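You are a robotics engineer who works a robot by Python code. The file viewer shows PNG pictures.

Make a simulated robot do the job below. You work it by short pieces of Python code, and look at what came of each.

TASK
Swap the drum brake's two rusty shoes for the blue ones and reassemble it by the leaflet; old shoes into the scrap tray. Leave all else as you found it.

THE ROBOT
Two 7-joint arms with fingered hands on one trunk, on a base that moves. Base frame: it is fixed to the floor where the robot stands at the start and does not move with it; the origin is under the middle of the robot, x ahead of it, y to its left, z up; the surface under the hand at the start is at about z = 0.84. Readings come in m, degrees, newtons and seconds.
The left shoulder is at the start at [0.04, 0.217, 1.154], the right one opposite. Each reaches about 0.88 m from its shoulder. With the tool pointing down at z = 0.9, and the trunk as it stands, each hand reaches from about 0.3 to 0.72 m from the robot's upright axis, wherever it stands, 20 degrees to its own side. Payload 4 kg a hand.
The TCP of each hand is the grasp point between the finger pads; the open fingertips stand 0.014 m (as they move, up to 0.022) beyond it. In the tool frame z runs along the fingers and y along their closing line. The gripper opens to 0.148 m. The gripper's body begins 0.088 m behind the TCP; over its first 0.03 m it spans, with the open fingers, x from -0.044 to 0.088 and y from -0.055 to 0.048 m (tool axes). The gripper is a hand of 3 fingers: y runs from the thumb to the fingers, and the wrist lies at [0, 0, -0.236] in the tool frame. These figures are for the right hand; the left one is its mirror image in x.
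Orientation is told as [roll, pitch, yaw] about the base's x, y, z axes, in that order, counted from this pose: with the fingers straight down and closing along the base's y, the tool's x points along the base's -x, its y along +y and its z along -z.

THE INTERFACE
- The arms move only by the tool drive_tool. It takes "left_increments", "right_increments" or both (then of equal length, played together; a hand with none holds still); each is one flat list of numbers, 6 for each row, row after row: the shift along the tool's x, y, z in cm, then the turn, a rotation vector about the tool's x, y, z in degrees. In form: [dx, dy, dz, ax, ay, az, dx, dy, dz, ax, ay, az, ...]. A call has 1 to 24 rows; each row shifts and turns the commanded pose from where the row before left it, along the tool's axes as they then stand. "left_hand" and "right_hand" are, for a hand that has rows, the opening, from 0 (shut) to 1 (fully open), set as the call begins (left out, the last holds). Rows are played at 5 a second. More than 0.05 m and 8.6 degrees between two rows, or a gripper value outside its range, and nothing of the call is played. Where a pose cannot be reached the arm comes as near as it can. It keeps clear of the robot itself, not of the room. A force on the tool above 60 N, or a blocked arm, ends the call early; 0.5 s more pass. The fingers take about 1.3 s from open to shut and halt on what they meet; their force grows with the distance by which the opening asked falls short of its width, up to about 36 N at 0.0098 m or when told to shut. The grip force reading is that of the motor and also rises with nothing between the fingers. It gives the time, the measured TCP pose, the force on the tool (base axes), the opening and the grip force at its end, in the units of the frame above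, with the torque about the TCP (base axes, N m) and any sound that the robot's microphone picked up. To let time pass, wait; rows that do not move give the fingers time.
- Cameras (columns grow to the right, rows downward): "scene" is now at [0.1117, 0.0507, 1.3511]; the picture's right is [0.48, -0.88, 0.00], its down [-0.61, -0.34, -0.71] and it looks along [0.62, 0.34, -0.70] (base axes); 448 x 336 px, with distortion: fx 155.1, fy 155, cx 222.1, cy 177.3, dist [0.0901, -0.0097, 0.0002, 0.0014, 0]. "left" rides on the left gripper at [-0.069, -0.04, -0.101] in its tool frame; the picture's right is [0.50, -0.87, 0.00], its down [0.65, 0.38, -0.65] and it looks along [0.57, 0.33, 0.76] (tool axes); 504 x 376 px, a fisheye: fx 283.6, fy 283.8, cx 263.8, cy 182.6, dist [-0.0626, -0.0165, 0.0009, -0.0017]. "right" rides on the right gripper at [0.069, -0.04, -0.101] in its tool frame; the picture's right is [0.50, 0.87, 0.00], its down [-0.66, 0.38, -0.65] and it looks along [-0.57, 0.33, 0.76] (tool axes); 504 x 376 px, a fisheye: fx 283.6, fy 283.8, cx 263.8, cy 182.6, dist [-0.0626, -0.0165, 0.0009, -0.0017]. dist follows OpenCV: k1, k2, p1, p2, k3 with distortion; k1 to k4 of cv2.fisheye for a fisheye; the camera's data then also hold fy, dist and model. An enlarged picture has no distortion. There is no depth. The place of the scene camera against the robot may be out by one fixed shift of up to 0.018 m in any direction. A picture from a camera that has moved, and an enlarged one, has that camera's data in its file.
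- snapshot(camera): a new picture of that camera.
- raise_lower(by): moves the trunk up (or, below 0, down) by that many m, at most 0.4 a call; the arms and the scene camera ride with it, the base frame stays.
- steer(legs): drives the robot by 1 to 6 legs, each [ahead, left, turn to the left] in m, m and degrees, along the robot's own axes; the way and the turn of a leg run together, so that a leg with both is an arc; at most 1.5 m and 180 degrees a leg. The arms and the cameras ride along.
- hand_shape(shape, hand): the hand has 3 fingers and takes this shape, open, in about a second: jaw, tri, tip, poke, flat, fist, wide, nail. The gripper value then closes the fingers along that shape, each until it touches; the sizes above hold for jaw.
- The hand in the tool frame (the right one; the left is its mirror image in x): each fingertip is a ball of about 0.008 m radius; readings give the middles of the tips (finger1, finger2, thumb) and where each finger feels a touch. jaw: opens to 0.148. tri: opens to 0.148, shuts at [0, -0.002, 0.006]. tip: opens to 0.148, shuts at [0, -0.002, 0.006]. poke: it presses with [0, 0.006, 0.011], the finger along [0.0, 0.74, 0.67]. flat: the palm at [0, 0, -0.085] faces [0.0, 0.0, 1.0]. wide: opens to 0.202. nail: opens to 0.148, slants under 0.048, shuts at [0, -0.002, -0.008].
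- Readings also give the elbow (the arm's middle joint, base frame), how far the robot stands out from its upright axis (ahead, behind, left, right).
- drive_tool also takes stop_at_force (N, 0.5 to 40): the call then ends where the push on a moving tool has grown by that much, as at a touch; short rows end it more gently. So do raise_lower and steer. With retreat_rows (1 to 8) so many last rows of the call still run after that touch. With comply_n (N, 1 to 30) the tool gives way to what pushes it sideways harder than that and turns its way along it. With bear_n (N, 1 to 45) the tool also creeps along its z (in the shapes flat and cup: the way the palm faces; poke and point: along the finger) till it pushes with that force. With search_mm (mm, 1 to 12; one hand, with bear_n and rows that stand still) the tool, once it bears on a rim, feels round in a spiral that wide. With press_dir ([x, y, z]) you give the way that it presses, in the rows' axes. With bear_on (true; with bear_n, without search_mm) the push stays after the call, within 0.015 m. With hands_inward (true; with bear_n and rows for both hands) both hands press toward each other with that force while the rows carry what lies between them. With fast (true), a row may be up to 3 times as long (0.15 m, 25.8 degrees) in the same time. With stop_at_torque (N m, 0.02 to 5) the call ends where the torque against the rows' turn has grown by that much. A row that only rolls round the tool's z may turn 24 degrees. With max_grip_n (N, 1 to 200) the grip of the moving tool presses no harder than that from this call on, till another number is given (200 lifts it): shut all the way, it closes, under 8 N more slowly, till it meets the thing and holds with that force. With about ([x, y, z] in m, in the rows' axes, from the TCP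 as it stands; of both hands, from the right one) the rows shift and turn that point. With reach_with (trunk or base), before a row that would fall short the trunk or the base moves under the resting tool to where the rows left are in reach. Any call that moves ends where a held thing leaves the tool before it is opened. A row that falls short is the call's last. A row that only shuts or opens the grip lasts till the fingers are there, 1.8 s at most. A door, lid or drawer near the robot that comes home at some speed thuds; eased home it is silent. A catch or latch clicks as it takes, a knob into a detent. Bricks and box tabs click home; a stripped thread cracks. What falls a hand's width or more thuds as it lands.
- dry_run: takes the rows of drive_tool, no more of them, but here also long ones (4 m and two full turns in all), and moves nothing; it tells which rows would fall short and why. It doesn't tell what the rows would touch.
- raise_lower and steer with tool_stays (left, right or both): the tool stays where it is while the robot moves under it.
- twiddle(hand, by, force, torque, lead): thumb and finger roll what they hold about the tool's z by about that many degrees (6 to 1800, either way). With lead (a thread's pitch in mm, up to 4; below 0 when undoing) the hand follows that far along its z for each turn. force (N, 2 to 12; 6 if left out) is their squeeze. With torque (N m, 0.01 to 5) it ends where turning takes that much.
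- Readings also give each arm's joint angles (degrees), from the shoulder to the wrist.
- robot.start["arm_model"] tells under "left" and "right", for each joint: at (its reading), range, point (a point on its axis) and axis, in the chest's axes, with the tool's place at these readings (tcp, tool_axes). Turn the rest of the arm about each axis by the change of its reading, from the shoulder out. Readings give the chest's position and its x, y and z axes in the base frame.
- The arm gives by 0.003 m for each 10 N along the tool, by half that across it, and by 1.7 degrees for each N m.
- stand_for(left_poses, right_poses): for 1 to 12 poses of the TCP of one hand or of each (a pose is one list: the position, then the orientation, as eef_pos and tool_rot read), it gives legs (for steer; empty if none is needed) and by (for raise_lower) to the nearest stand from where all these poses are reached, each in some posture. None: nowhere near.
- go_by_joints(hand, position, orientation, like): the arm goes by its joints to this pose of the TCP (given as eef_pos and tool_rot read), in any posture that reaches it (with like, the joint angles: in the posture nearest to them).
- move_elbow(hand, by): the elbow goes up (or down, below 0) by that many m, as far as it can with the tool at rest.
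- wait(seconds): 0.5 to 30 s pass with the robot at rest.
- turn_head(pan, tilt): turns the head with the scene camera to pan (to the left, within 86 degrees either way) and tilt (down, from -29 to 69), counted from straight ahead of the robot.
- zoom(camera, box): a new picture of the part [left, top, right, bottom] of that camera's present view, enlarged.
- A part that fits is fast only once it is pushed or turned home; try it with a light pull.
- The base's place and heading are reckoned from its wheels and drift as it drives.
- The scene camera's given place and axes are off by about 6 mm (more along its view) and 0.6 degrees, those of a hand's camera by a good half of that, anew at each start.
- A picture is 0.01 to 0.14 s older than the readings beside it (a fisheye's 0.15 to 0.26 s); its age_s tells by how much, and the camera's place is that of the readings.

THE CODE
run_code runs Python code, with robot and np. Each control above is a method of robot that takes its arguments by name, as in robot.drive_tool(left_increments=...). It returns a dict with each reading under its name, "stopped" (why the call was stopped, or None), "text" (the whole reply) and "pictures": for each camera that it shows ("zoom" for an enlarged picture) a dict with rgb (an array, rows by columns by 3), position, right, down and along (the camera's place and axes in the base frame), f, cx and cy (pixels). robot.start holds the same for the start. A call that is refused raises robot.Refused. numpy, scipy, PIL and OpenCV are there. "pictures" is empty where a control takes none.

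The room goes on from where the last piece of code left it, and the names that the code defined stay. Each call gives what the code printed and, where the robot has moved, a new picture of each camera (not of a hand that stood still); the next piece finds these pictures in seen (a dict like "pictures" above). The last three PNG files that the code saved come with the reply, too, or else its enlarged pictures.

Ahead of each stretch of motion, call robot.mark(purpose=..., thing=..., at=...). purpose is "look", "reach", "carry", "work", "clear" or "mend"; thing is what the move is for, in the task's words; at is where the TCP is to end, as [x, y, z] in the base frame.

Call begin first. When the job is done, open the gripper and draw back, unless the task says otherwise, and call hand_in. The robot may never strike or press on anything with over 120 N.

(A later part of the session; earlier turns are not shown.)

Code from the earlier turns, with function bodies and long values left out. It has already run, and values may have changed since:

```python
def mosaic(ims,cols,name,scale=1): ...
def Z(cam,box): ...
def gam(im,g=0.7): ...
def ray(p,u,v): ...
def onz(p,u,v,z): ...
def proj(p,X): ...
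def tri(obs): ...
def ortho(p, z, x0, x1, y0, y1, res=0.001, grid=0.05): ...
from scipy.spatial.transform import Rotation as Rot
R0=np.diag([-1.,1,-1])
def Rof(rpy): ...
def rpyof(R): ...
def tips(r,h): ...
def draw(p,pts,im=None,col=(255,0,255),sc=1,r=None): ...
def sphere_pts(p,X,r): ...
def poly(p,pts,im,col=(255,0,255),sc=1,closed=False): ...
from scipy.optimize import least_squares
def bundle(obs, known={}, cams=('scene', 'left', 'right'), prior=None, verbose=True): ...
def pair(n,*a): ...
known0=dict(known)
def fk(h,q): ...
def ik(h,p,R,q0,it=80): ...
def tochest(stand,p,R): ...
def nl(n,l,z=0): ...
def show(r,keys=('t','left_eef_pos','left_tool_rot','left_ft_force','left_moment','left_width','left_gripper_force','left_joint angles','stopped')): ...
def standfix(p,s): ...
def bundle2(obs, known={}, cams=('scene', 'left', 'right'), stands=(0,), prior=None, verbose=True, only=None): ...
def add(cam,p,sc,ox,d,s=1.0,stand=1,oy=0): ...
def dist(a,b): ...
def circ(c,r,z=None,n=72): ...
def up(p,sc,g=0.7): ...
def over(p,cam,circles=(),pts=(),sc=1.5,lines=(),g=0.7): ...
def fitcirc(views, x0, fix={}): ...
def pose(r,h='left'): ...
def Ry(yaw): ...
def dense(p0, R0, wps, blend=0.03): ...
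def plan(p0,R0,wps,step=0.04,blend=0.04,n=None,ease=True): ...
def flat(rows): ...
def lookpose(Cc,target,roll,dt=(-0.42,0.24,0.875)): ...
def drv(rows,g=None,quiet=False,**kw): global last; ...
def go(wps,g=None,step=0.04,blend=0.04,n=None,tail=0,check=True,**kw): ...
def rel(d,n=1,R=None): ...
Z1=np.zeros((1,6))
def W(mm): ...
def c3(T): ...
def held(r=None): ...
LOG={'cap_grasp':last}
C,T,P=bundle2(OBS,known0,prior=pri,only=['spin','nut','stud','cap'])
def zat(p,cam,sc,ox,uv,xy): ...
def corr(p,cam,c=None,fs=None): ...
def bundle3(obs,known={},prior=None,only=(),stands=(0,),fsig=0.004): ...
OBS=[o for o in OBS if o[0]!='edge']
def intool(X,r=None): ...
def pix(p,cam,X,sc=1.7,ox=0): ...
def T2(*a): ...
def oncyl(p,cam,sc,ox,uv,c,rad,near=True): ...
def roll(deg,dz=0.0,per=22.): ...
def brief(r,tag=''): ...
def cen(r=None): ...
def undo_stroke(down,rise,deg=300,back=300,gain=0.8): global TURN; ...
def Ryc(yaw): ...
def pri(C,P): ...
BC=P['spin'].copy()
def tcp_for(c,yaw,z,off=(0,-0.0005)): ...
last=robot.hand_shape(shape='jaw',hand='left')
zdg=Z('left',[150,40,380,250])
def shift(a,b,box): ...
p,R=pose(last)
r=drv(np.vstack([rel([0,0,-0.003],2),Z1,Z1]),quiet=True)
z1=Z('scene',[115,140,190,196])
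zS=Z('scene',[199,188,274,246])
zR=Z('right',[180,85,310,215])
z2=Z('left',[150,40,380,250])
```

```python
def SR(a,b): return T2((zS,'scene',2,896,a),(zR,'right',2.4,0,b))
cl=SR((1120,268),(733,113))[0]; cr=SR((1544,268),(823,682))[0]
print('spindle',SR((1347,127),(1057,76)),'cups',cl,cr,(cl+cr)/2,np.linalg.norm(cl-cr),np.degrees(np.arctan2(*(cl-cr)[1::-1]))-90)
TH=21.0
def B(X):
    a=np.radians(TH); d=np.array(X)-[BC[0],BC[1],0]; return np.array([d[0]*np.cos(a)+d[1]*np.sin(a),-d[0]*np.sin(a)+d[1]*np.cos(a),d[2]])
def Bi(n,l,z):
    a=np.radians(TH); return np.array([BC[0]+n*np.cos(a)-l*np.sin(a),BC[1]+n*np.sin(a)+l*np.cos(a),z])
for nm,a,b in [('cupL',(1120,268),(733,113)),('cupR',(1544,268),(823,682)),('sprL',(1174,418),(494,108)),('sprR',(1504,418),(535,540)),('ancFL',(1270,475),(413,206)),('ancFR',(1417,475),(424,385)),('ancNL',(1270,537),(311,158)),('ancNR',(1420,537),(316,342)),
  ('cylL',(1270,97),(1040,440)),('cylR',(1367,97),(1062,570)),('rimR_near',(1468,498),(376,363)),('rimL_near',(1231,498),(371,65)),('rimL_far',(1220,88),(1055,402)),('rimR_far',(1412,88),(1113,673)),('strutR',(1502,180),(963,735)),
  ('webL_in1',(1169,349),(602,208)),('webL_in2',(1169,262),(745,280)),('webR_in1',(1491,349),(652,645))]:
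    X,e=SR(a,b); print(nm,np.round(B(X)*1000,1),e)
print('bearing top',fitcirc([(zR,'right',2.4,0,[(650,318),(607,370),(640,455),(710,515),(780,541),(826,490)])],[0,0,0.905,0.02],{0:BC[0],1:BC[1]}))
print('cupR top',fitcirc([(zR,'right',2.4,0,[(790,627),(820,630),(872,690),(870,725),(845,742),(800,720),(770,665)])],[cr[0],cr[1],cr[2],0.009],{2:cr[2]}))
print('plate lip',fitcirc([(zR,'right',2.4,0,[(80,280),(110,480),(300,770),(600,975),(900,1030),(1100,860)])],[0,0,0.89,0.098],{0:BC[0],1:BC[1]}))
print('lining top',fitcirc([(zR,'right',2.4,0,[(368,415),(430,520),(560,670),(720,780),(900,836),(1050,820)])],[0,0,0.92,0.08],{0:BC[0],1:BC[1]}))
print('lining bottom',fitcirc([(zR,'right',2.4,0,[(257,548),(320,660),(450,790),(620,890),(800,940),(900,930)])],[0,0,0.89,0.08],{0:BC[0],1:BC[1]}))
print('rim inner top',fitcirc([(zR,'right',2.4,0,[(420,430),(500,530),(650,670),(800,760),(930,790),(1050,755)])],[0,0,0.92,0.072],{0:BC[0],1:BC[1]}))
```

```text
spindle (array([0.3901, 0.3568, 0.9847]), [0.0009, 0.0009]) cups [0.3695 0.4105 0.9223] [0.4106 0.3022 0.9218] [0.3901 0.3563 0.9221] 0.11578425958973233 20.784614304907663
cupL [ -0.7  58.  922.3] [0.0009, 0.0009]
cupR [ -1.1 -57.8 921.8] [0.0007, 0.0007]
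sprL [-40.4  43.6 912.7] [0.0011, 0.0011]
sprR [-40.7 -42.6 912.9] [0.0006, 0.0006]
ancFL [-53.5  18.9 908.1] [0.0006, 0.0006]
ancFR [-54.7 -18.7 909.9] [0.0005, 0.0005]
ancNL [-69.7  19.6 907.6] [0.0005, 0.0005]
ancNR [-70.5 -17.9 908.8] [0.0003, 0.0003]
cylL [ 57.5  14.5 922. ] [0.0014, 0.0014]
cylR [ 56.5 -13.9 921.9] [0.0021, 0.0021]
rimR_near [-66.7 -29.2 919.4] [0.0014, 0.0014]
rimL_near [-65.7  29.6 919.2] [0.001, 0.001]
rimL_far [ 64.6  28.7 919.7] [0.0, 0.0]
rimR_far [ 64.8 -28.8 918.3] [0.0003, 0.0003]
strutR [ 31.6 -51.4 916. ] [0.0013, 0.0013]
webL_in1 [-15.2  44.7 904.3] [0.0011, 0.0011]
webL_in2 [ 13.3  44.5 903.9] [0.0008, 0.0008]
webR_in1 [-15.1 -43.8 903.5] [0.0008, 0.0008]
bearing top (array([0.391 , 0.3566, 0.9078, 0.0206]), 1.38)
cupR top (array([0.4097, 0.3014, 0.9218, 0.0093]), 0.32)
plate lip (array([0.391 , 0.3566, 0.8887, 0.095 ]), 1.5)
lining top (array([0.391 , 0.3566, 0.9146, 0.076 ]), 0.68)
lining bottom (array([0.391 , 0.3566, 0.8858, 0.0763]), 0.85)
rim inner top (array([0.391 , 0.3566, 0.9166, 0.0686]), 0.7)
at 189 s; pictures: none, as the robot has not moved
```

```python
robot.mark(purpose='clear',thing='drum',at=[0.519,0.794,0.96])
drv(np.vstack([Z1]),g=W(66),quiet=True); brief(last); LOG['drum_release']=last
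zdr=Z('left',[150,40,380,250])
p,R=pose(last)
drv(rel([0,0,0.05],2),quiet=True,g=W(66)); brief(last)
robot.mark(purpose='reach',thing='adjuster strut',at=[float(v) for v in Bi(0.034,0,0.92)])
go([([0.51,0.76,0.985],Ry(138)),(Bi(0.034,0.04,1.02),Ry(111)),(Bi(0.034,0,1.008),Ry(111))],g=W(26),step=0.045,blend=0.04,quiet=True); brief(last); print(last['left_fingertips'])
zH1=Z('left',[140,0,385,200]); zRf=Z('right',[270,10,430,170])
mosaic([up(zH1,2.4,0.5)],1,'a.png'); mosaic([up(zRf,2,0.6)],1,'b.png'); LOG['hover_strut']=last
```

```text
t 192.6 [0.5166, 0.7918, 0.9016] [-0.2, 0.3, 141.2] F [-0.31, 0.5, -3.26] M [-0.01, 0.0, 0.01] w 0.068 g 0.0 q7 32.3  
 t 193.5 [0.5162, 0.7915, 0.9466] [-0.3, 0.3, 141.3] F [0.9, 0.2, -0.3] M [0.02, -0.02, 0.02] w 0.068 g 0.2 q7 29.3  
  rows 12 err mm [1.3 0.2 1.3] deg [ 0.02  0.22 -0.2 ]
 t 197.2 [0.424, 0.369, 1.0093] [0.2, -0.1, 110.8] F [-0.6, -0.5, -0.2] M [-0.01, 0.03, -0.01] w 0.0279 g 0.0 q7 76.1  
[[-0.0189, 0.0102, 0.0062], [0.0184, 0.0112, 0.0061], [0.0, -0.0219, 0.0058]]
at 197 s; pictures: scene, left, a.png, b.png
```

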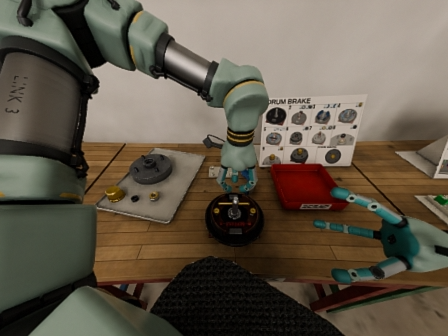

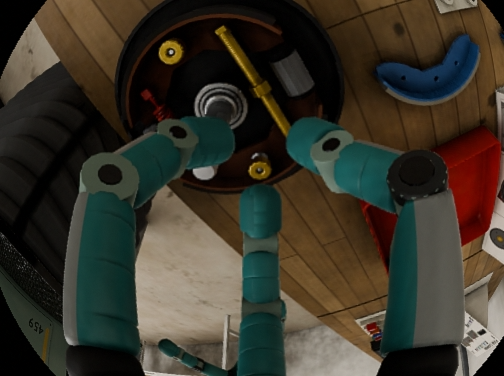

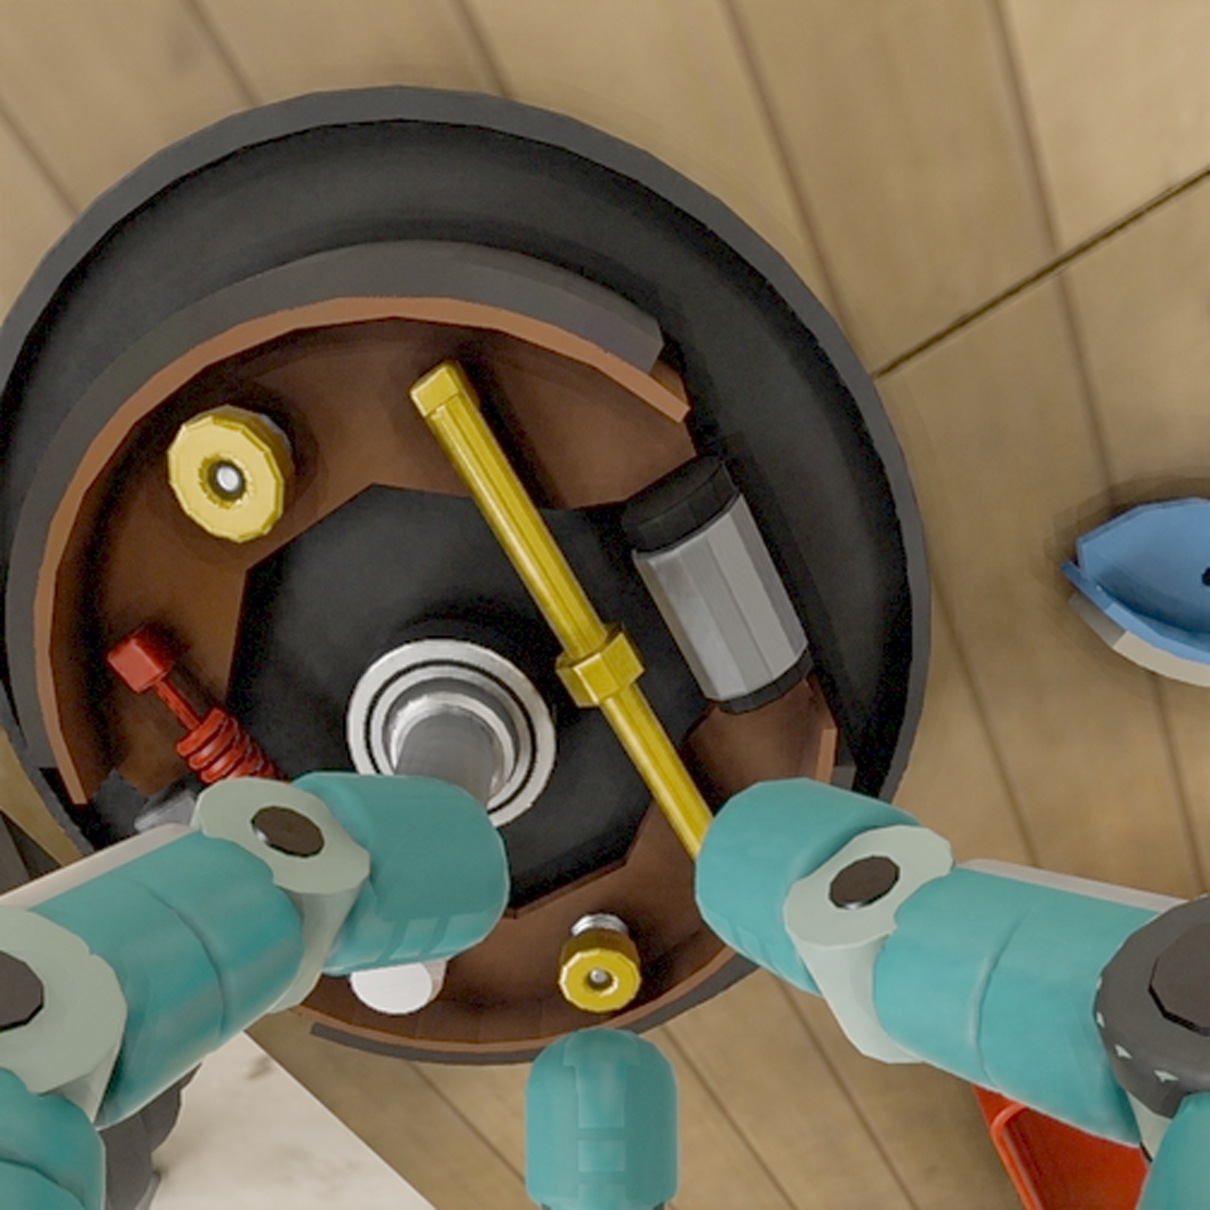

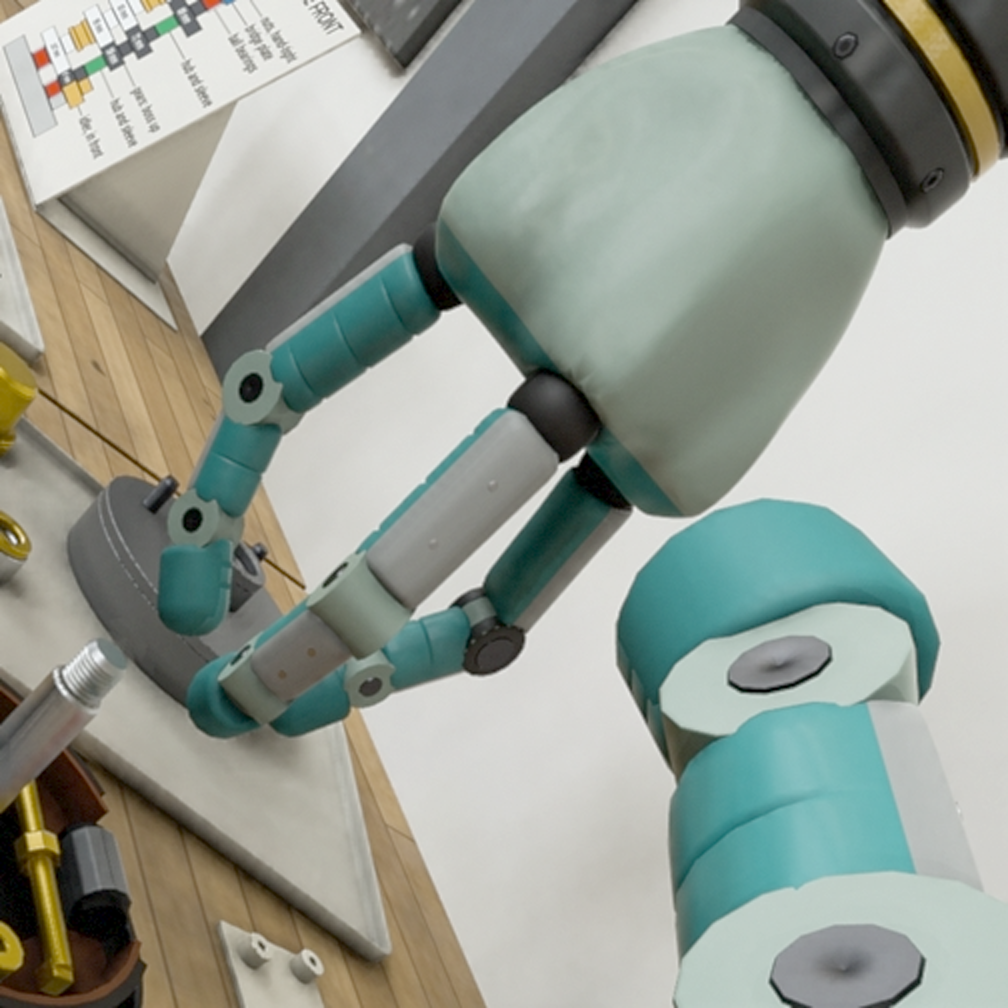

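```python
Lp=seen['left']; Lc=corr(Lp,'left'); p,R=pose(last)
def finger_pt(q,u,v,bear,side,p,R,hw=0.011):
    e=np.array([np.cos(np.radians(bear)),np.sin(np.radians(bear)),0]); nrm=np.array([-e[1],e[0],0])
    o,d=ray(q,u,v); o=(o-p)@R; d=d@R; s=np.sign(o@nrm)*hw*side; t=(s-o@nrm)/(d@nrm); X=o+t*d; return np.round([X@e*1000,-X[2]*1000],1)
for nm,f1,th in [('jaw28',[(178,132),(107,174)],[(333,145),(416,172)]),('jaw42',[(169,129),(102,173)],[(351,137),(437,173)]),('jaw68',[(130,117),(69,170)],[(376,128),(457,170)]),('nail21',[(171,139),(84,172)],[(353,137),(438,173)])]:
    print(nm,'finger',[finger_pt(Lc,*a,150,1,p,R) for a in f1],'thumb',[finger_pt(Lc,*a,270,1,p,R) for a in th])
q=corr(zRf,'right')
print('right view thumb',[finger_pt(q,u/2,v/2,270,1,p,R) for u,v in [(370,686),(495,651)]],'outline',[finger_pt(q,u/2,v/2,270,0,p,R) for u,v in [(272,715),(280,733),(300,737),(348,715),(600,480)]])
print('right view finger1',[finger_pt(q,u/2,v/2,150,1,p,R) for u,v in [(193,519),(251,386)]])
def LR(a,b): return T2((zH1,'left',2.4,0,a),(zR,'right',2.4,0,b))
def LS(a,b): return T2((zH1,'left',2.4,0,a),(zS,'scene',2,896,b))
for nm,f,a,b in [('cupL',LR,(225,480),(733,113)),('cupR',LR,(599,980),(823,682)),('sprL',LR,(134,664),(494,108)),('webL1',LR,(247,570),(602,208)),('webL2',LR,(374,484),(745,280)),('rimLfar',LR,(682,421),(1040,412)),('rimLnear',LR,(84,803),(371,65)),
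   ('cylL_topedge',LR,(722,525),(1040,440)),('cylR_topedge',LR,(790,670),(1062,570)),('hex_top_far',LR,(640,668),(944,488)),('hex_top_near',LR,(583,695),(885,487)),('strutLtop',LS,(434,392),(1150,182)),('webR1',LR,(514,917),(652,645))]:
    X,e=f(a,b); print(nm,np.round(B(X)*1000,1),e)
def OZ(p,cam,sc,ox,uv,z): return np.round(B(onz(corr(p,cam),(uv[0]-ox+0.5)/sc-0.5,(uv[1]+0.5)/sc-0.5,z))*1000,1)
print('strut axis',[OZ(zH1,'left',2.4,0,uv,0.913) for uv in [(450,420),(520,535),(585,640),(625,710),(700,845)]],[OZ(zR,'right',2.4,0,uv,0.913) for uv in [(880,370),(893,440),(912,530),(945,710)]])
print('strut edges',[OZ(zH1,'left',2.4,0,uv,0.913) for uv in [(497,540),(535,520)]])
print('cyl silhouette',[OZ(zH1,'left',2.4,0,uv,0.911) for uv in [(635,560),(703,695),(740,497),(808,645),(622,520),(720,460)]])
```

```text
jaw28 finger [array([38. , 11.7]), array([50.8, 41.5])] thumb [array([32.6, 16.2]), array([51. , 41.3])]
jaw42 finger [array([41.2, 12.2]), array([52.2, 41.9])] thumb [array([39. , 16.2]), array([55.8, 44.6])]
jaw68 finger [array([55. , 14.8]), array([60.7, 45.8])] thumb [array([47.7, 17.2]), array([61.1, 46.7])]
nail21 finger [array([39. , 16.9]), array([56.7, 44.2])] thumb [array([39.6, 16.6]), array([56. , 44.8])]
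right view thumb [array([27.8, 11.2]), array([48.8, 38.5])] outline [array([ 21.4, -16.1]), array([ 29.3, -19.6]), array([ 36.1, -17.3]), array([42.1, -3.5]), array([35.1, 81.3])]
right view finger1 [array([37.6,  6.3]), array([51.4, 37.4])]
cupL [ -0.2  59.4 920.8] [0.0004, 0.0004]
cupR [ -0.5 -56.8 920.5] [0.0003, 0.0003]
sprL [-40.7  44.7 911.4] [0.0002, 0.0002]
webL1 [-14.9  46.  902.7] [0.0005, 0.0005]
webL2 [ 14.1  45.6 902.4] [0.0007, 0.0007]
rimLfar [ 65.5  29.5 915.9] [0.0007, 0.0007]
rimLnear [-66.2  30.6 918.1] [0.0001, 0.0001]
cylL_topedge [ 62.   15.7 919.6] [0.0037, 0.0037]
cylR_topedge [ 61.6 -12.1 918.6] [0.004, 0.004]
hex_top_far [ 39.3  -0.7 915.3] [0.0022, 0.0022]
hex_top_near [ 28.   -1.9 912.1] [0.0007, 0.0007]
strutLtop [ 34.5  50.7 914.1] [0.001, 0.001]
webR1 [-15.3 -43.1 902.5] [0.0, 0.0]
strut axis [array([ 34.1,  47.3, 913. ]), array([ 34.2,  27.4, 913. ]), array([ 34.5,   6.6, 913. ]), array([ 34.2,  -8.6, 913. ]), array([ 33.1, -41.9, 913. ])] [array([ 30.5,  24.8, 913. ]), array([ 30.3,   9.2, 913. ]), array([ 30.6,  -9.7, 913. ]), array([ 30.2, -45.2, 913. ])]
strut edges [array([ 30.4,  28.7, 913. ]), array([ 37.7,  28.1, 913. ])]
cyl silhouette [array([ 48.9,  13.5, 911. ]), array([ 48.1, -14.2, 911. ]), array([ 69.1,  13.3, 911. ]), array([ 69.1, -15.5, 911. ]), array([ 50.1,  20.2, 911. ]), array([ 68.7,  20. , 911. ])]
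at 197 s; pictures: none, as the robot has not moved
```

```python
zH2=Z('left',[195,35,325,150]); zR2=Z('right',[225,105,309,189]); zS2=Z('scene',[199,188,274,246])
mosaic([up(zH2,2.4,0.5)],1,'a.png'); mosaic([up(zR2,2.4,0.5)],1,'b.png'); mosaic([up(zS2,2.4,0.5)],1,'c.png')
```

```text
at 197 s; pictures: a.png, b.png, c.png
```

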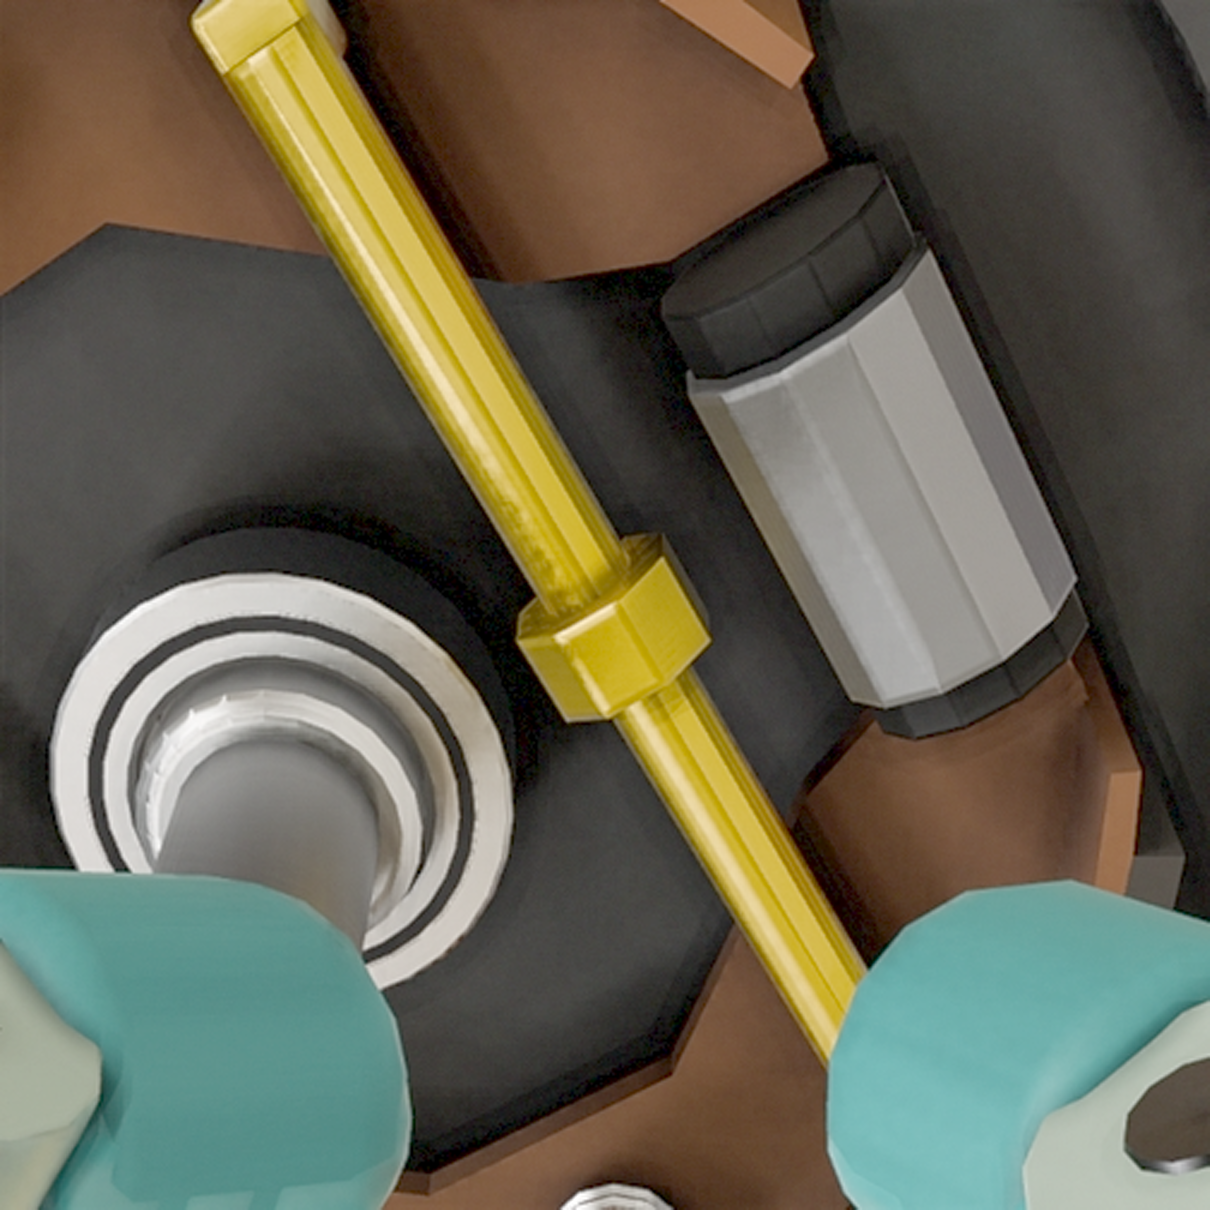

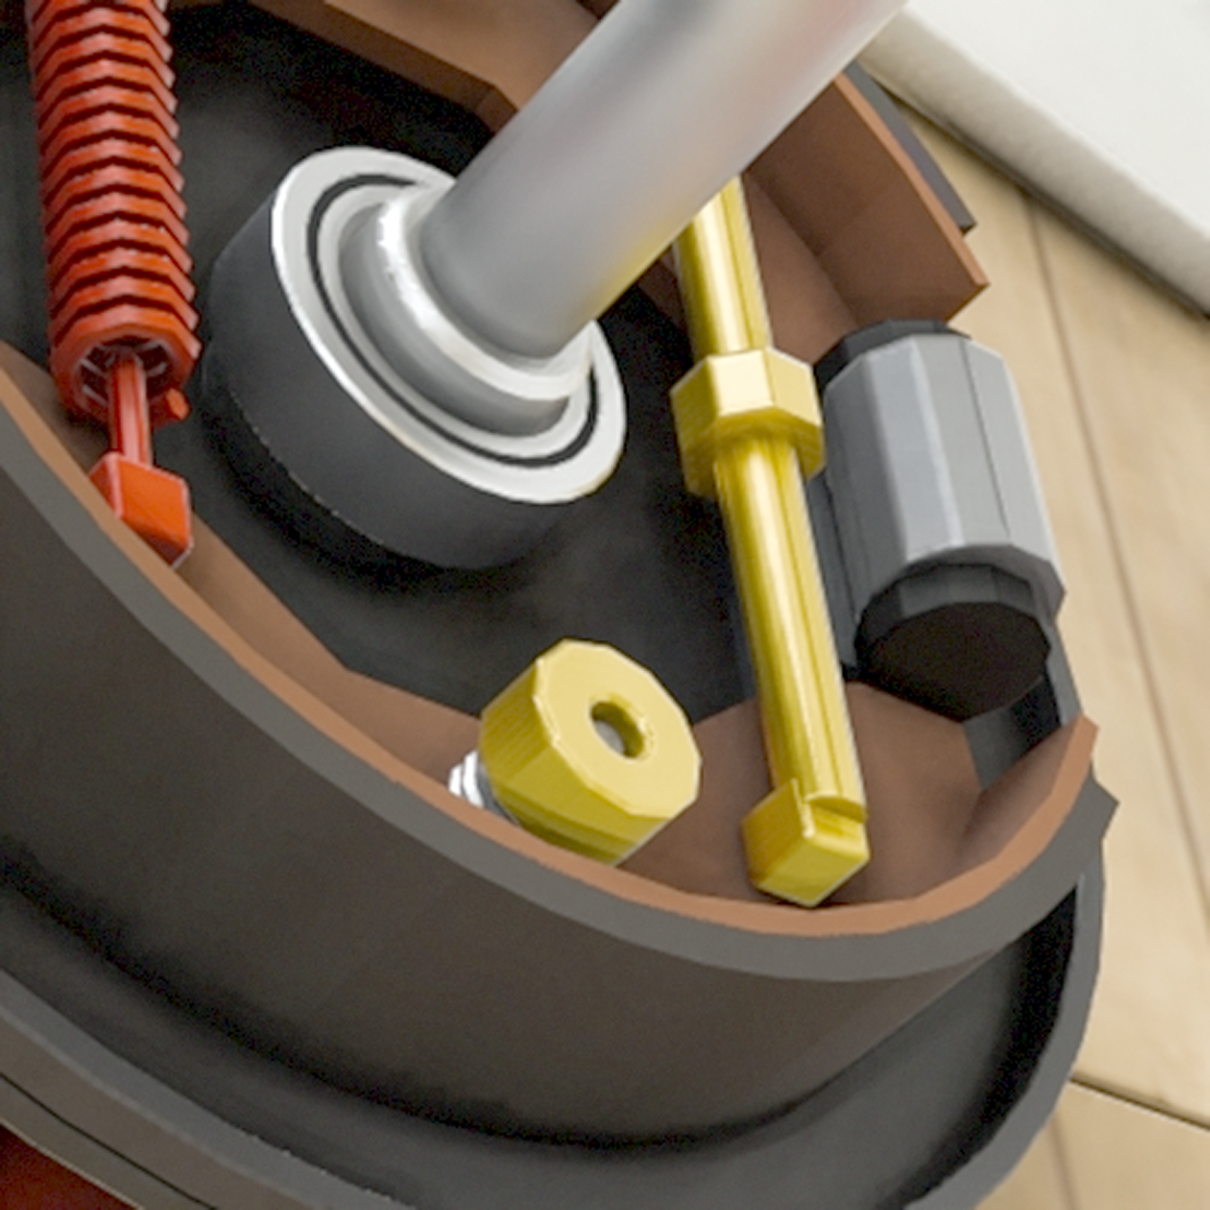

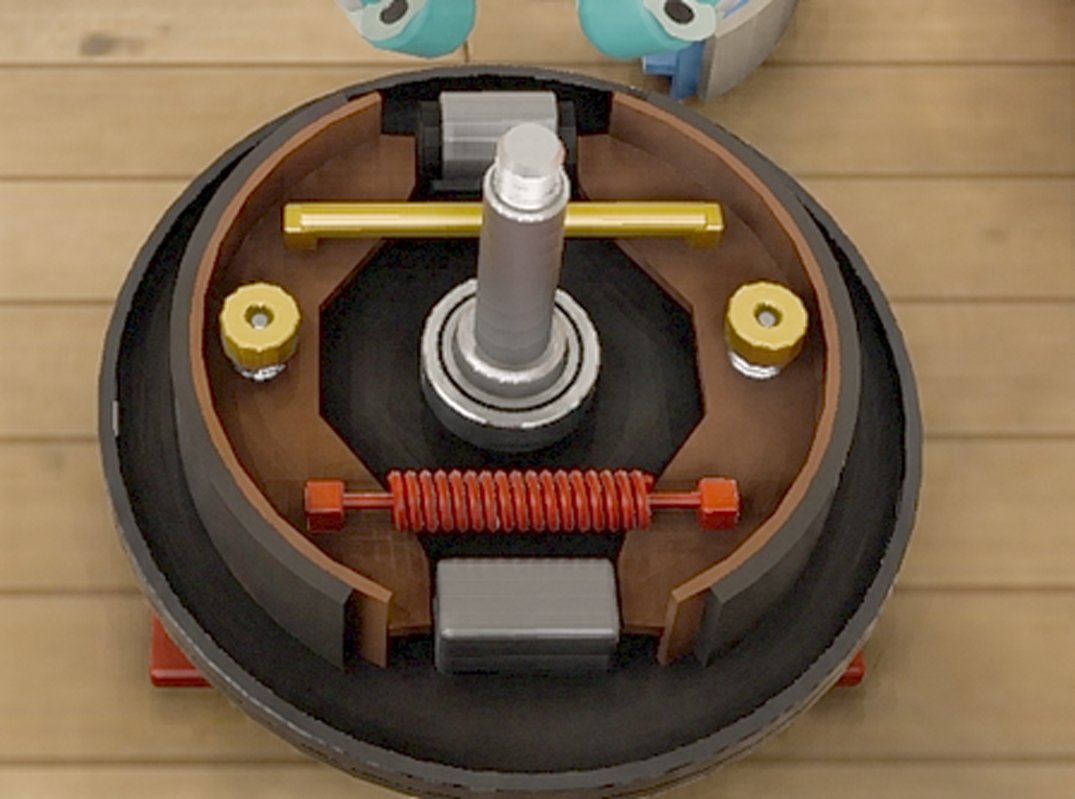

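```python
add('left',zH1,2.4,0,{'cupL':(224,480),'cupR':(599,980),'sprL':(134,664),'webL1':(247,570),'webL2':(374,484),'rimLfarI':(682,421),'rimLfarO':(691,407),'webR1':(514,907),'webR2':(630,850),'rimLnear':(84,803)},1.0)
add('left',zH2,2.4,0,{'webL2':(107,223),'rimLfarI':(792,88),'rimLfarO':(813,58),'webR1':(429,1172),'webR2':(676,1060),'rimRfarO':(1141,769),'rimRfarI':(1111,770)},1.5)
add('right',zR2,2.4,0,{'cupR':(617,727),'webL2':(490,84),'webR1':(345,668),'rimLfarI':(976,290),'rimLfarO':(988,286),'rimRfarI':(1082,712),'rimRfarO':(1097,728),'sprR':(149,507)},1.5)
add('right',zR,2.4,0,{'spin':(1057,76),'cupL':(733,113),'cupR':(823,682),'sprL':(494,108),'sprR':(535,540),'webL1':(602,208),'webL2':(745,280),'webR1':(652,645),'rimLnear':(371,65),'rimLfarO':(1055,402),'rimRfarO':(1121,680)},1.0)
add('scene',zS2,2.4,0,{'spin':(530,149),'cupL':(260,316),'cupR':(767,316),'sprL':(325,496),'sprR':(719,495),'webL1':(319,414),'webL2':(320,306),'webR1':(705,412),'webR2':(693,303)},1.0)
add('scene',zS,2,896,{'spin':(1347,127),'cupL':(1120,268),'cupR':(1544,268),'sprL':(1174,418),'sprR':(1504,418)},1.0)
pri0=pri
def pri(C,P): return pri0(C,P)+list(((P['cupL']+P['cupR'])/2-P['spin'])[:2]/0.0002)+[(P['cupL'][2]-P['cupR'][2])/0.0002,(P['sprL'][2]-P['sprR'][2])/0.0002]+[(P[k][2]-P['webL1'][2])/0.0002 for k in ('webL2','webR1','webR2')]
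bundle3(OBS,known0,pri,only=['spin'])
BC=P['spin'].copy(); TH=np.degrees(np.arctan2(*(P['cupL']-P['cupR'])[1::-1]))-90; print('TH',TH,np.degrees(np.arctan2(*(P['sprL']-P['sprR'])[1::-1]))-90)
for k in P:
    if k.startswith(('cup','spr','web','rim')): print(k,np.round(B(P[k])*1000,1))
def resect(p,cam,sc,ox,d):
    # small pose fix of one picture on known points
    q0=corr(p,cam); X=np.array([P[k] if isinstance(k,str) else k for k in d]); uv=(np.array(list(d.values()),float)-[ox,0]+0.5)/sc-0.5
    f=lambda x:np.concatenate([(proj(corr(q0,cam,x,0),X)-uv).ravel(),x/([.0005]*3+[.0015]*3)])
    s=least_squares(f,np.zeros(6),x_scale=1e-3); return corr(q0,cam,s.x,0)
qL=resect(zH2,'left',2.4,0,{'webL2':(107,223),'rimLfarI':(792,88),'rimLfarO':(813,58),'webR1':(429,1172),'webR2':(676,1060),'rimRfarO':(1141,769),'rimRfarI':(1111,770)})
qR=resect(zR2,'right',2.4,0,{'cupR':(617,727),'webL2':(490,84),'webR1':(345,668),'rimLfarI':(976,290),'rimLfarO':(988,286),'rimRfarI':(1082,712),'rimRfarO':(1097,728),'sprR':(149,507)})
def rayB(q,uv,sc=2.4):
    o,d=ray(q,(uv[0]+0.5)/sc-0.5,(uv[1]+0.5)/sc-0.5); ob=B(o); return ob,B(o+d)-ob
def fit_h(views,x0):
    def f(x):
        r=[]
        for q,uvs in views:
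            for uv in uvs:
                o,d=rayB(q,uv); X=o+d*(x[2]-o[2])/d[2]; r.append(np.hypot(X[0]-x[0],X[1]-x[1])-x[3])
        return np.array(r)*1000
    s=least_squares(f,x0,x_scale=.01); return np.round(s.x*1000,1),round(float(np.sqrt((s.fun**2).mean())),2)
print('bearing top',fit_h([(qL,[(50,770),(100,625),(265,572),(440,660),(513,790),(470,925),(385,988),(70,860)]),(qR,[(272,220),(300,160),(360,147),(295,320),(380,425),(480,492),(560,502),(625,440),(605,340)])],[0,0,0.905,0.02]))
def fit_cyl(views,x0):
    def f(x):
        r=[]
        for q,uvs in views:
            for uv in uvs:
                o,d=rayB(q,uv); o2=o[[0,2]]; d2=d[[0,2]]/np.linalg.norm(d[[0,2]]); w=np.array(x[:2])-o2; r.append(abs(w[0]*d2[1]-w[1]*d2[0])-x[2])
        return np.array(r)*1000
    s=least_squares(f,x0,x_scale=.01); return np.round(s.x*1000,1),round(float(np.sqrt((s.fun**2).mean())),2)
print('rod',fit_cyl([(qL,[(240,105),(400,380),(520,570),(345,70),(470,280),(610,525),(700,860),(800,1020),(760,790),(850,950)]),(qR,[(680,280),(745,210),(770,330),(735,580),(820,560),(765,750),(855,750)])],[0.034,0.91,0.004]))
print('cylinder',fit_cyl([(qL,[(690,400),(845,690),(935,260),(1075,575)]),(qR,[(1005,365),(1065,590),(825,410),(857,630)])],[0.058,0.91,0.011]))
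print('hex',fit_cyl([(qL,[(518,640),(565,718),(668,560),(710,640)]),(qR,[(672,395),(688,485),(813,370),(823,450)])],[0.034,0.91,0.007]))
qR1=resect(zR,'right',2.4,0,{'spin':(1057,76),'cupL':(733,113),'cupR':(823,682),'sprL':(494,108),'sprR':(535,540),'webL1':(602,208),'webL2':(745,280),'webR1':(652,645)})
qS=resect(zS2,'scene',2.4,0,{'spin':(530,149),'cupL':(260,316),'cupR':(767,316),'sprL':(325,496),'sprR':(719,495),'webL1':(319,414),'webL2':(320,306),'webR1':(705,412),'webR2':(693,303)})
qL1=resect(zH1,'left',2.4,0,{'cupL':(224,480),'cupR':(599,980),'sprL':(134,664),'webL1':(247,570),'webL2':(374,484),'rimLfarI':(682,421),'webR1':(514,907),'webR2':(630,850)})
print('coil',fit_cyl([(qR1,[(453,190),(458,280),(467,420),(535,185),(549,300),(560,430)]),(qS,[(450,470),(600,470),(450,531),(600,531)]),(qL1,[(178,748),(205,783),(235,715),(278,772)])],[-0.04,0.91,0.007]))
def triB(*a): X,e=tri([(q,(uv[0]+0.5)/2.4-0.5,(uv[1]+0.5)/2.4-0.5) for q,uv in a]); return np.round(B(X)*1000,1),e
print('anchor',triB((qS,(437,561)),(qR1,(413,206))),triB((qS,(613,560)),(qR1,(424,385))),triB((qS,(619,635)),(qR1,(316,342))))
```

```text
scene [ 5.83 -3.46  6.55] [-0.16  0.58  0.25] f-0.10% sd [0.9 0.9 1.7]
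left [ 0.79 -2.04 10.63] [0.09 0.25 0.18] f+0.18% sd [0.3 0.5 0.8]
right [ 2.87 -0.3  -2.37] [ 0.1  -0.15 -0.09] f+0.12% sd [0.6 0.7 1.1]
stand 0 [-0.4   0.87] -0.014
spin [0.3908 0.3564 0.9847] sd [0.2 0.1 0.5]
rms 0.8 worst [('webR2', 'left', 3.2), ('stud3', 'right', 2.3), ('left0', 'scene', 2.0), ('cap', 'left', 1.9), ('right2', 'scene', 1.9)] shot rms [0.28 0.27 0.08 0.78 0.72 0.26]
TH 20.709525213292352 20.952088926963313
cupL [  0.1  58.1 921.3]
cupR [  0.1 -57.9 921.3]
rimLfarI [ 65.9  28.8 917.9]
rimLfarO [ 67.8  29.9 918.3]
rimLnear [-65.4  29.  918.7]
rimRfarI [ 65.8 -28.9 918.5]
rimRfarO [ 67.9 -30.1 918.3]
sprL [-39.9  43.3 912. ]
sprR [-39.5 -43.  912. ]
webL1 [-14.3  44.7 902.7]
webL2 [ 14.5  44.5 902.9]
webR1 [-13.4 -43.3 902.5]
webR2 [ 16.1 -43.7 902.7]
bearing top (array([ -0.1,   0. , 908.1,  20.7]), 0.32)
rod (array([ 34.2, 911.2,   4. ]), 0.2)
cylinder (array([ 59.2, 912.1,  10.2]), 0.39)
hex (array([ 34. , 911.6,   6.9]), 0.17)
coil (array([-39.8, 910.2,   6.3]), 0.25)
anchor (array([-52.2,  19.2, 907. ]), [0.0001, 0.0001]) (array([-53.1, -18.6, 908.9]), [0.0, 0.0]) (array([-69.4, -18.4, 908.3]), [0.0002, 0.0002])
at 197 s; pictures: none, as the robot has not moved
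```

```python
from scipy.optimize import linprog
TH=20.8
def sd2(a,b): return np.minimum(np.maximum(a,b),0)+np.hypot(np.maximum(a,0),np.maximum(b,0))
def sbox(X,lo,hi):
    q=np.maximum(np.array(lo)-X,X-np.array(hi)); return np.linalg.norm(np.maximum(q,0),axis=-1)+np.minimum(q.max(-1),0)
def s_strut(X):
    n,l,z=X[...,0],np.abs(X[...,1]),X[...,2]; r=np.hypot(n-34.1,z-11.3); Y=np.stack([n,l,z],-1)
    return np.minimum(np.minimum(sd2(r-4,l-49),sd2(r-6.5,l-4.5)),sbox(Y,[30.3,45,3],[37.9,53,14.5]))
def s_spring(X):
    n,l,z=X[...,0],np.abs(X[...,1]),X[...,2]; r=np.hypot(n+39.8,z-10.2); Y=np.stack([n,l,z],-1)
    return np.minimum(np.minimum(sd2(r-6.3,l-28),sd2(r-1.5,l-43)),sbox(Y,[-43.7,39,3],[-35.9,47,12.2]))
def s_cups(X): return sd2(np.hypot(X[...,0],np.abs(X[...,1])-58)-9.3,X[...,2]-21.3)
def s_fixed(X):
    n,l,z=X[...,0],np.abs(X[...,1]),X[...,2]; r=np.hypot(n,l); Y=np.stack([n,l,z],-1); rc=np.hypot(n-59.2,z-12.1)
    return np.minimum.reduce([z+14,sd2(r-9,z-70),sd2(r-7,z-85),sd2(r-12,z-12),sd2(r-20.7,z-8.1),sd2(rc-10.5,l-14.5),sd2(rc-9.5,l-20),sbox(Y,[50,-20,-20],[68,14.5,12]),sbox(Y,[-69.5,-20,-20],[-52.7,19,8.3])])
def s_shoes(X):
    n,l,z=X[...,0],np.abs(X[...,1]),X[...,2]; r=np.hypot(n,l)
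    inner=np.minimum(44.5-l,(44.5-l-(np.abs(n)-14.4)*0.72)*0.81)
    web=sd2(np.maximum(np.maximum(inner,r-73),20-l),z-2.7); rim=sd2(np.maximum(np.abs(r-76)-4,29-l),z-18.3); return np.minimum(web,rim)
DIG=np.radians([150,30,270])
def digit(k,Rr):
    # (radial, height) of sample spheres and their radii, jaw shape; Rr array
    Rr=np.asarray(Rr,float); d=Rr-21.7
    if k<2: j=np.stack([38+0.83*d,11.7+0.15*d],-1); m=np.stack([50.8+0.48*d,41.5+0.2*d],-1)
    else: j=np.stack([32.5+0.76*d,16.2+0.04*d],-1); m=np.stack([51+0.5*d,41.3+0.27*d],-1)
    t=np.stack([Rr,-6+0*Rr],-1); b=np.stack([38+0*Rr,88+0*Rr],-1)
    pts=np.stack([t,t+.3*(j-t),t+.65*(j-t),j,j+.33*(m-j),j+.66*(m-j),m,m+.33*(b-m),m+.66*(b-m)],-2); rad=np.array([8,9,10,11,10.5,10.5,12,10.5,10.5])
    return np.stack([pts[...,0]*np.cos(DIG[k]),pts[...,0]*np.sin(DIG[k]),-pts[...,1]],-1),rad
def handR(yaw,tn,tl):
    # brake frame; tn,tl: where the fingers point (deg toward +n, +l)
    rv=np.stack([np.radians(tl),-np.radians(tn),0*np.asarray(tn,float)],-1)
    return (Rot.from_rotvec(rv)*Rot.from_euler('z',np.asarray(yaw,float)[...,None] if np.ndim(yaw) else yaw,degrees=True)).as_matrix()@R0
def evalg(c,Rm,Ro,tgt,obst):
    # c: centre of the three balls (N,3); returns open clearance, closing clearance, contacts
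    Nn=len(c); p=c-6*Rm[:,:,2]; clear=np.full(Nn,99.); clr2=np.full(Nn,99.); Rc=np.zeros((Nn,3)); Cn=np.zeros((Nn,3,3)); tcl=np.full(Nn,99.)
    for k in range(3):
        pts,rad=digit(k,Ro); X=p[:,None]+np.einsum('nij,nkj->nki',Rm,pts)
        clear=np.minimum(clear,(obst(X)-rad).min(1)); tcl=np.minimum(tcl,(tgt(X)-rad).min(1))
        e=Rm@np.array([np.cos(DIG[k]),np.sin(DIG[k]),0]); rr=Ro[:,None]-np.linspace(0,1,41)[None]*(Ro[:,None]-7.5)
        s=tgt(c[:,None]+rr[...,None]*e[:,None])-7.0; hit=s<0; i=hit.argmax(1); Rc[:,k]=np.where(hit.any(1),rr[np.arange(Nn),i],np.nan); r_=np.nan_to_num(Rc[:,k],nan=8)
        Cn[:,k]=c+r_[:,None]*e
        for f in (0.5,1):
            pts,rad=digit(k,Ro+f*(r_-Ro)); X=p[:,None]+np.einsum('nij,nkj->nki',Rm,pts); clr2=np.minimum(clr2,(obst(X)-rad).min(1))
    top=np.einsum('nji,nj->ni',Rm,np.array([0,0,85.])-p); palm=sd2(np.hypot(top[:,0],top[:,1])-50,top[:,2]+85)-4
    return np.minimum(clear,palm),tcl,clr2,Rc,Cn
def quality(Cn,Rm,tgt,ctr,mu=0.7,F=12,tq=1.5):
    cols=[];Aub=[]
    for k in range(3):
        g=np.array([tgt(Cn[k]+0.05*e)-tgt(Cn[k]-0.05*e) for e in np.eye(3)]); nr=-g/np.linalg.norm(g); X=Cn[k]+7*nr
        a=np.cross(nr,[0.3,0.5,0.81]); a/=np.linalg.norm(a); b=np.cross(nr,a); e=-Rm@np.array([np.cos(DIG[k]),np.sin(DIG[k]),0]); row=np.zeros(49)
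        for j in range(16):
            f=nr+mu*(np.cos(j*np.pi/4)*a+np.sin(j*np.pi/4)*b); cols.append(np.concatenate([f,np.cross(X-ctr,f)+(tq if j<8 else -tq)*nr])); row[16*k+j]=f@e
        Aub.append(row)
    cols.append(np.array([0,0,-1,0,0,0.])); cst=np.zeros(49); cst[-1]=-1
    s=linprog(cst,A_ub=np.array(Aub),b_ub=[F]*3,A_eq=np.array(cols).T,b_eq=np.zeros(6),bounds=[(0,None)]*48+[(0,60)]); return s.x[-1] if s.success else 0
rng=np.random.default_rng(0)
def search(tgt,obst,ctr,Nn=400000,yaws=(0,360),lr=40):
    yaw=rng.uniform(*yaws,Nn); tn=rng.uniform(-55,55,Nn); tl=rng.uniform(-40,40,Nn); Ro=rng.uniform(15,34,Nn)
    c=np.array(ctr)+np.stack([rng.uniform(-12,12,Nn),rng.uniform(0,lr,Nn),rng.uniform(-2,12,Nn)],1); Rm=handR(yaw,tn,tl)
    ok=np.ones(Nn,bool)
    for k in range(3):
        X=c+Ro[:,None]*(Rm@np.array([np.cos(DIG[k]),np.sin(DIG[k]),0])); ok&=(obst(X)>8.3)&(tgt(X)>8.5)
    I=np.where(ok)[0]; cl,tc,c2,Rc,Cn=evalg(c[I],Rm[I],Ro[I],tgt,obst); m=np.minimum(np.minimum(cl,tc),c2); good=np.where((m>0.3)&~np.isnan(Rc).any(1))[0]
    good=good[np.argsort(-m[good])][:2500]; out=[]
    for i in good:
        j=I[i]; out.append([quality(Cn[i],Rm[j],tgt,np.array(ctr)),m[i],yaw[j],tn[j],tl[j],*c[j],Ro[j],*Rc[i]])
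    return np.array(out),len(I)
ob_strut=lambda X:np.minimum.reduce([s_fixed(X),s_shoes(X),s_cups(X),s_spring(X)])
import time; t0=time.time()
res,nI=search(s_strut,ob_strut,[34.1,0,11.3],1200000); print(nI,len(res),time.time()-t0)
np.set_printoptions(precision=1)
g=res[res[:,0]>4]; print('Q clr yaw tn tl c(3) Ro Rc(3)'); print(g[np.argsort(-g[:,1])][:25]); np.set_printoptions(precision=4)
```

```text
15716 11 11.186272382736206
Q clr yaw tn tl c(3) Ro Rc(3)
[]
at 197 s; pictures: none, as the robot has not moved
```

```python
def wedge(Cn,ctr):
    v=(Cn-np.array(ctr))[...,[0,2]]; a=np.degrees(np.arctan2(v[...,0],v[...,1]))   # 0 = on top
    return 90-(a.max(1)-a.min(1))/2
def score(V,tgt,obst,ctr,wmax):
    Rm=handR(V[:,0],V[:,1],V[:,2]); cl,tc,c2,Rc,Cn=evalg(V[:,3:6],Rm,V[:,6],tgt,obst); w=wedge(Cn,ctr)
    m=np.minimum(np.minimum(cl,tc),c2); s=m-0.15*np.maximum(w-wmax,0)-3*np.isnan(Rc).sum(1)-0.002*np.hypot(V[:,1],V[:,2]); return s,m,w,Rc,Cn,Rm,cl,tc,c2
def cem(mu,sd,tgt,obst,ctr,wmax=18,it=22,n=500):
    mu=np.array(mu,float); Cv=np.diag(np.array(sd,float)**2)
    for _ in range(it):
        V=rng.multivariate_normal(mu,Cv,n); V[:,6]=np.clip(V[:,6],10,45); V[:,1:3]=np.clip(V[:,1:3],-60,60); s=score(V,tgt,obst,ctr,wmax)[0]; E=V[np.argsort(-s)[:n//10]]
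        Cv=0.3*Cv+0.7*((E-mu).T@(E-mu))/len(E); mu=E.mean(0)
    s,m,w,Rc,Cn,Rm,cl,tc,c2=score(mu[None],tgt,obst,ctr,wmax)
    return np.concatenate([[s[0],m[0],w[0],quality(Cn[0],Rm[0],tgt,np.array(ctr))],mu,Rc[0]])
t0=time.time(); out=[]
for yaw in (90,70,50,30,10,110):
    for l0 in (0,25):
        for tn in (-25,10,35):
            out.append(cem([yaw,tn,0,33,l0,15,20],[10,10,12,3,6,3,3],s_strut,ob_strut,[34.1,0,11.3],n=300))
out=np.array(out); np.set_printoptions(precision=1); print(time.time()-t0,'\nscore clr wedge Q | yaw tn tl c(3) Ro | Rc'); print(out[np.argsort(-out[:,0])][:22]); np.set_printoptions(precision=4)
```

```text
22.8410701751709 
score clr wedge Q | yaw tn tl c(3) Ro | Rc
[[  2.    2.1  18.    0.8  41.8  26.5  21.5  35.  -24.3  17.8  17.2   8.7  13.8  11.6]
 [  2.    2.1  18.    0.8  41.8  26.3  21.6  35.  -24.3  17.8  17.2   8.7  13.8  11.6]
 [  2.    2.1  17.9   0.8  41.8  26.2  21.8  35.  -24.2  17.8  17.2   8.7  13.8  11.6]
 [  2.    2.1  17.9   0.8  41.8  26.3  21.8  35.  -24.2  17.8  17.2   8.7  13.8  11.6]
 [  2.    2.   18.    0.8  41.5  26.4  21.2  35.  -24.4  17.7  17.2   9.   13.8  11.6]
 [  1.8   1.9  17.7   0.7  42.   23.3  23.5  35.2 -23.2  17.8  17.    8.2  13.7  11.8]
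 [  1.3   1.4  18.    1.3  23.2  29.1  -6.4  36.3  26.8  17.   17.7  10.   15.1  11.8]
 [  1.3   1.4  18.    1.3  23.1  29.1  -6.5  36.3  26.8  17.   17.7  10.   15.1  11.8]
 [  1.3   1.4  18.    1.3  23.2  29.1  -6.5  36.3  26.9  17.   17.7  10.   15.1  11.8]
 [  1.3   1.4  18.    1.3  23.2  29.1  -6.5  36.3  26.9  17.   17.7  10.   15.1  11.8]
 [  1.3   1.4  18.    1.3  23.1  29.1  -6.5  36.3  26.8  17.   17.7  10.   15.1  11.8]
 [  1.3   1.4  18.    1.3  23.2  29.1  -6.6  36.3  26.8  17.   17.7  10.   15.1  11.8]
 [  1.3   1.4  18.    1.3  23.1  29.1  -6.7  36.3  26.8  17.   17.7  10.   15.1  11.8]
 [  1.3   1.4  18.    1.3  23.   29.2  -6.9  36.3  26.8  17.   17.6  10.   15.1  11.8]
 [  1.3   1.4  18.    1.3  23.2  29.1  -6.6  36.3  26.8  17.   17.7  10.   15.1  11.8]
 [  1.3   1.3  18.    1.3  23.2  29.2  -6.8  36.3  26.8  17.1  17.7  10.   15.1  11.6]
 [  1.3   1.3  18.1   1.2  22.6  29.6  -8.7  35.9  26.5  17.1  17.4  10.5  14.7  11.7]
 [  0.9   1.   18.3   1.2  17.7  26.7 -19.3  36.   22.7  17.8  17.1   9.7  14.7   8.7]
 [  0.7   0.8  18.    2.   50.3  17.3  23.7  34.2  41.3  17.4  14.8  10.6  12.6  12. ]
 [  0.7   0.7  18.    6.  -29.9  38.4   3.3  32.7  -0.3  15.7  27.3  11.   22.9  23.4]
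 [  0.5   0.5  18.    1.6  97.9 -11.2   3.1  29.3  27.   15.9  17.8   7.5  13.1  16. ]
 [  0.5   0.5  17.9   1.6  98.1 -10.8   2.4  29.2  27.   15.8  17.8   7.5  13.4  16. ]]
at 197 s; pictures: none, as the robot has not moved
```

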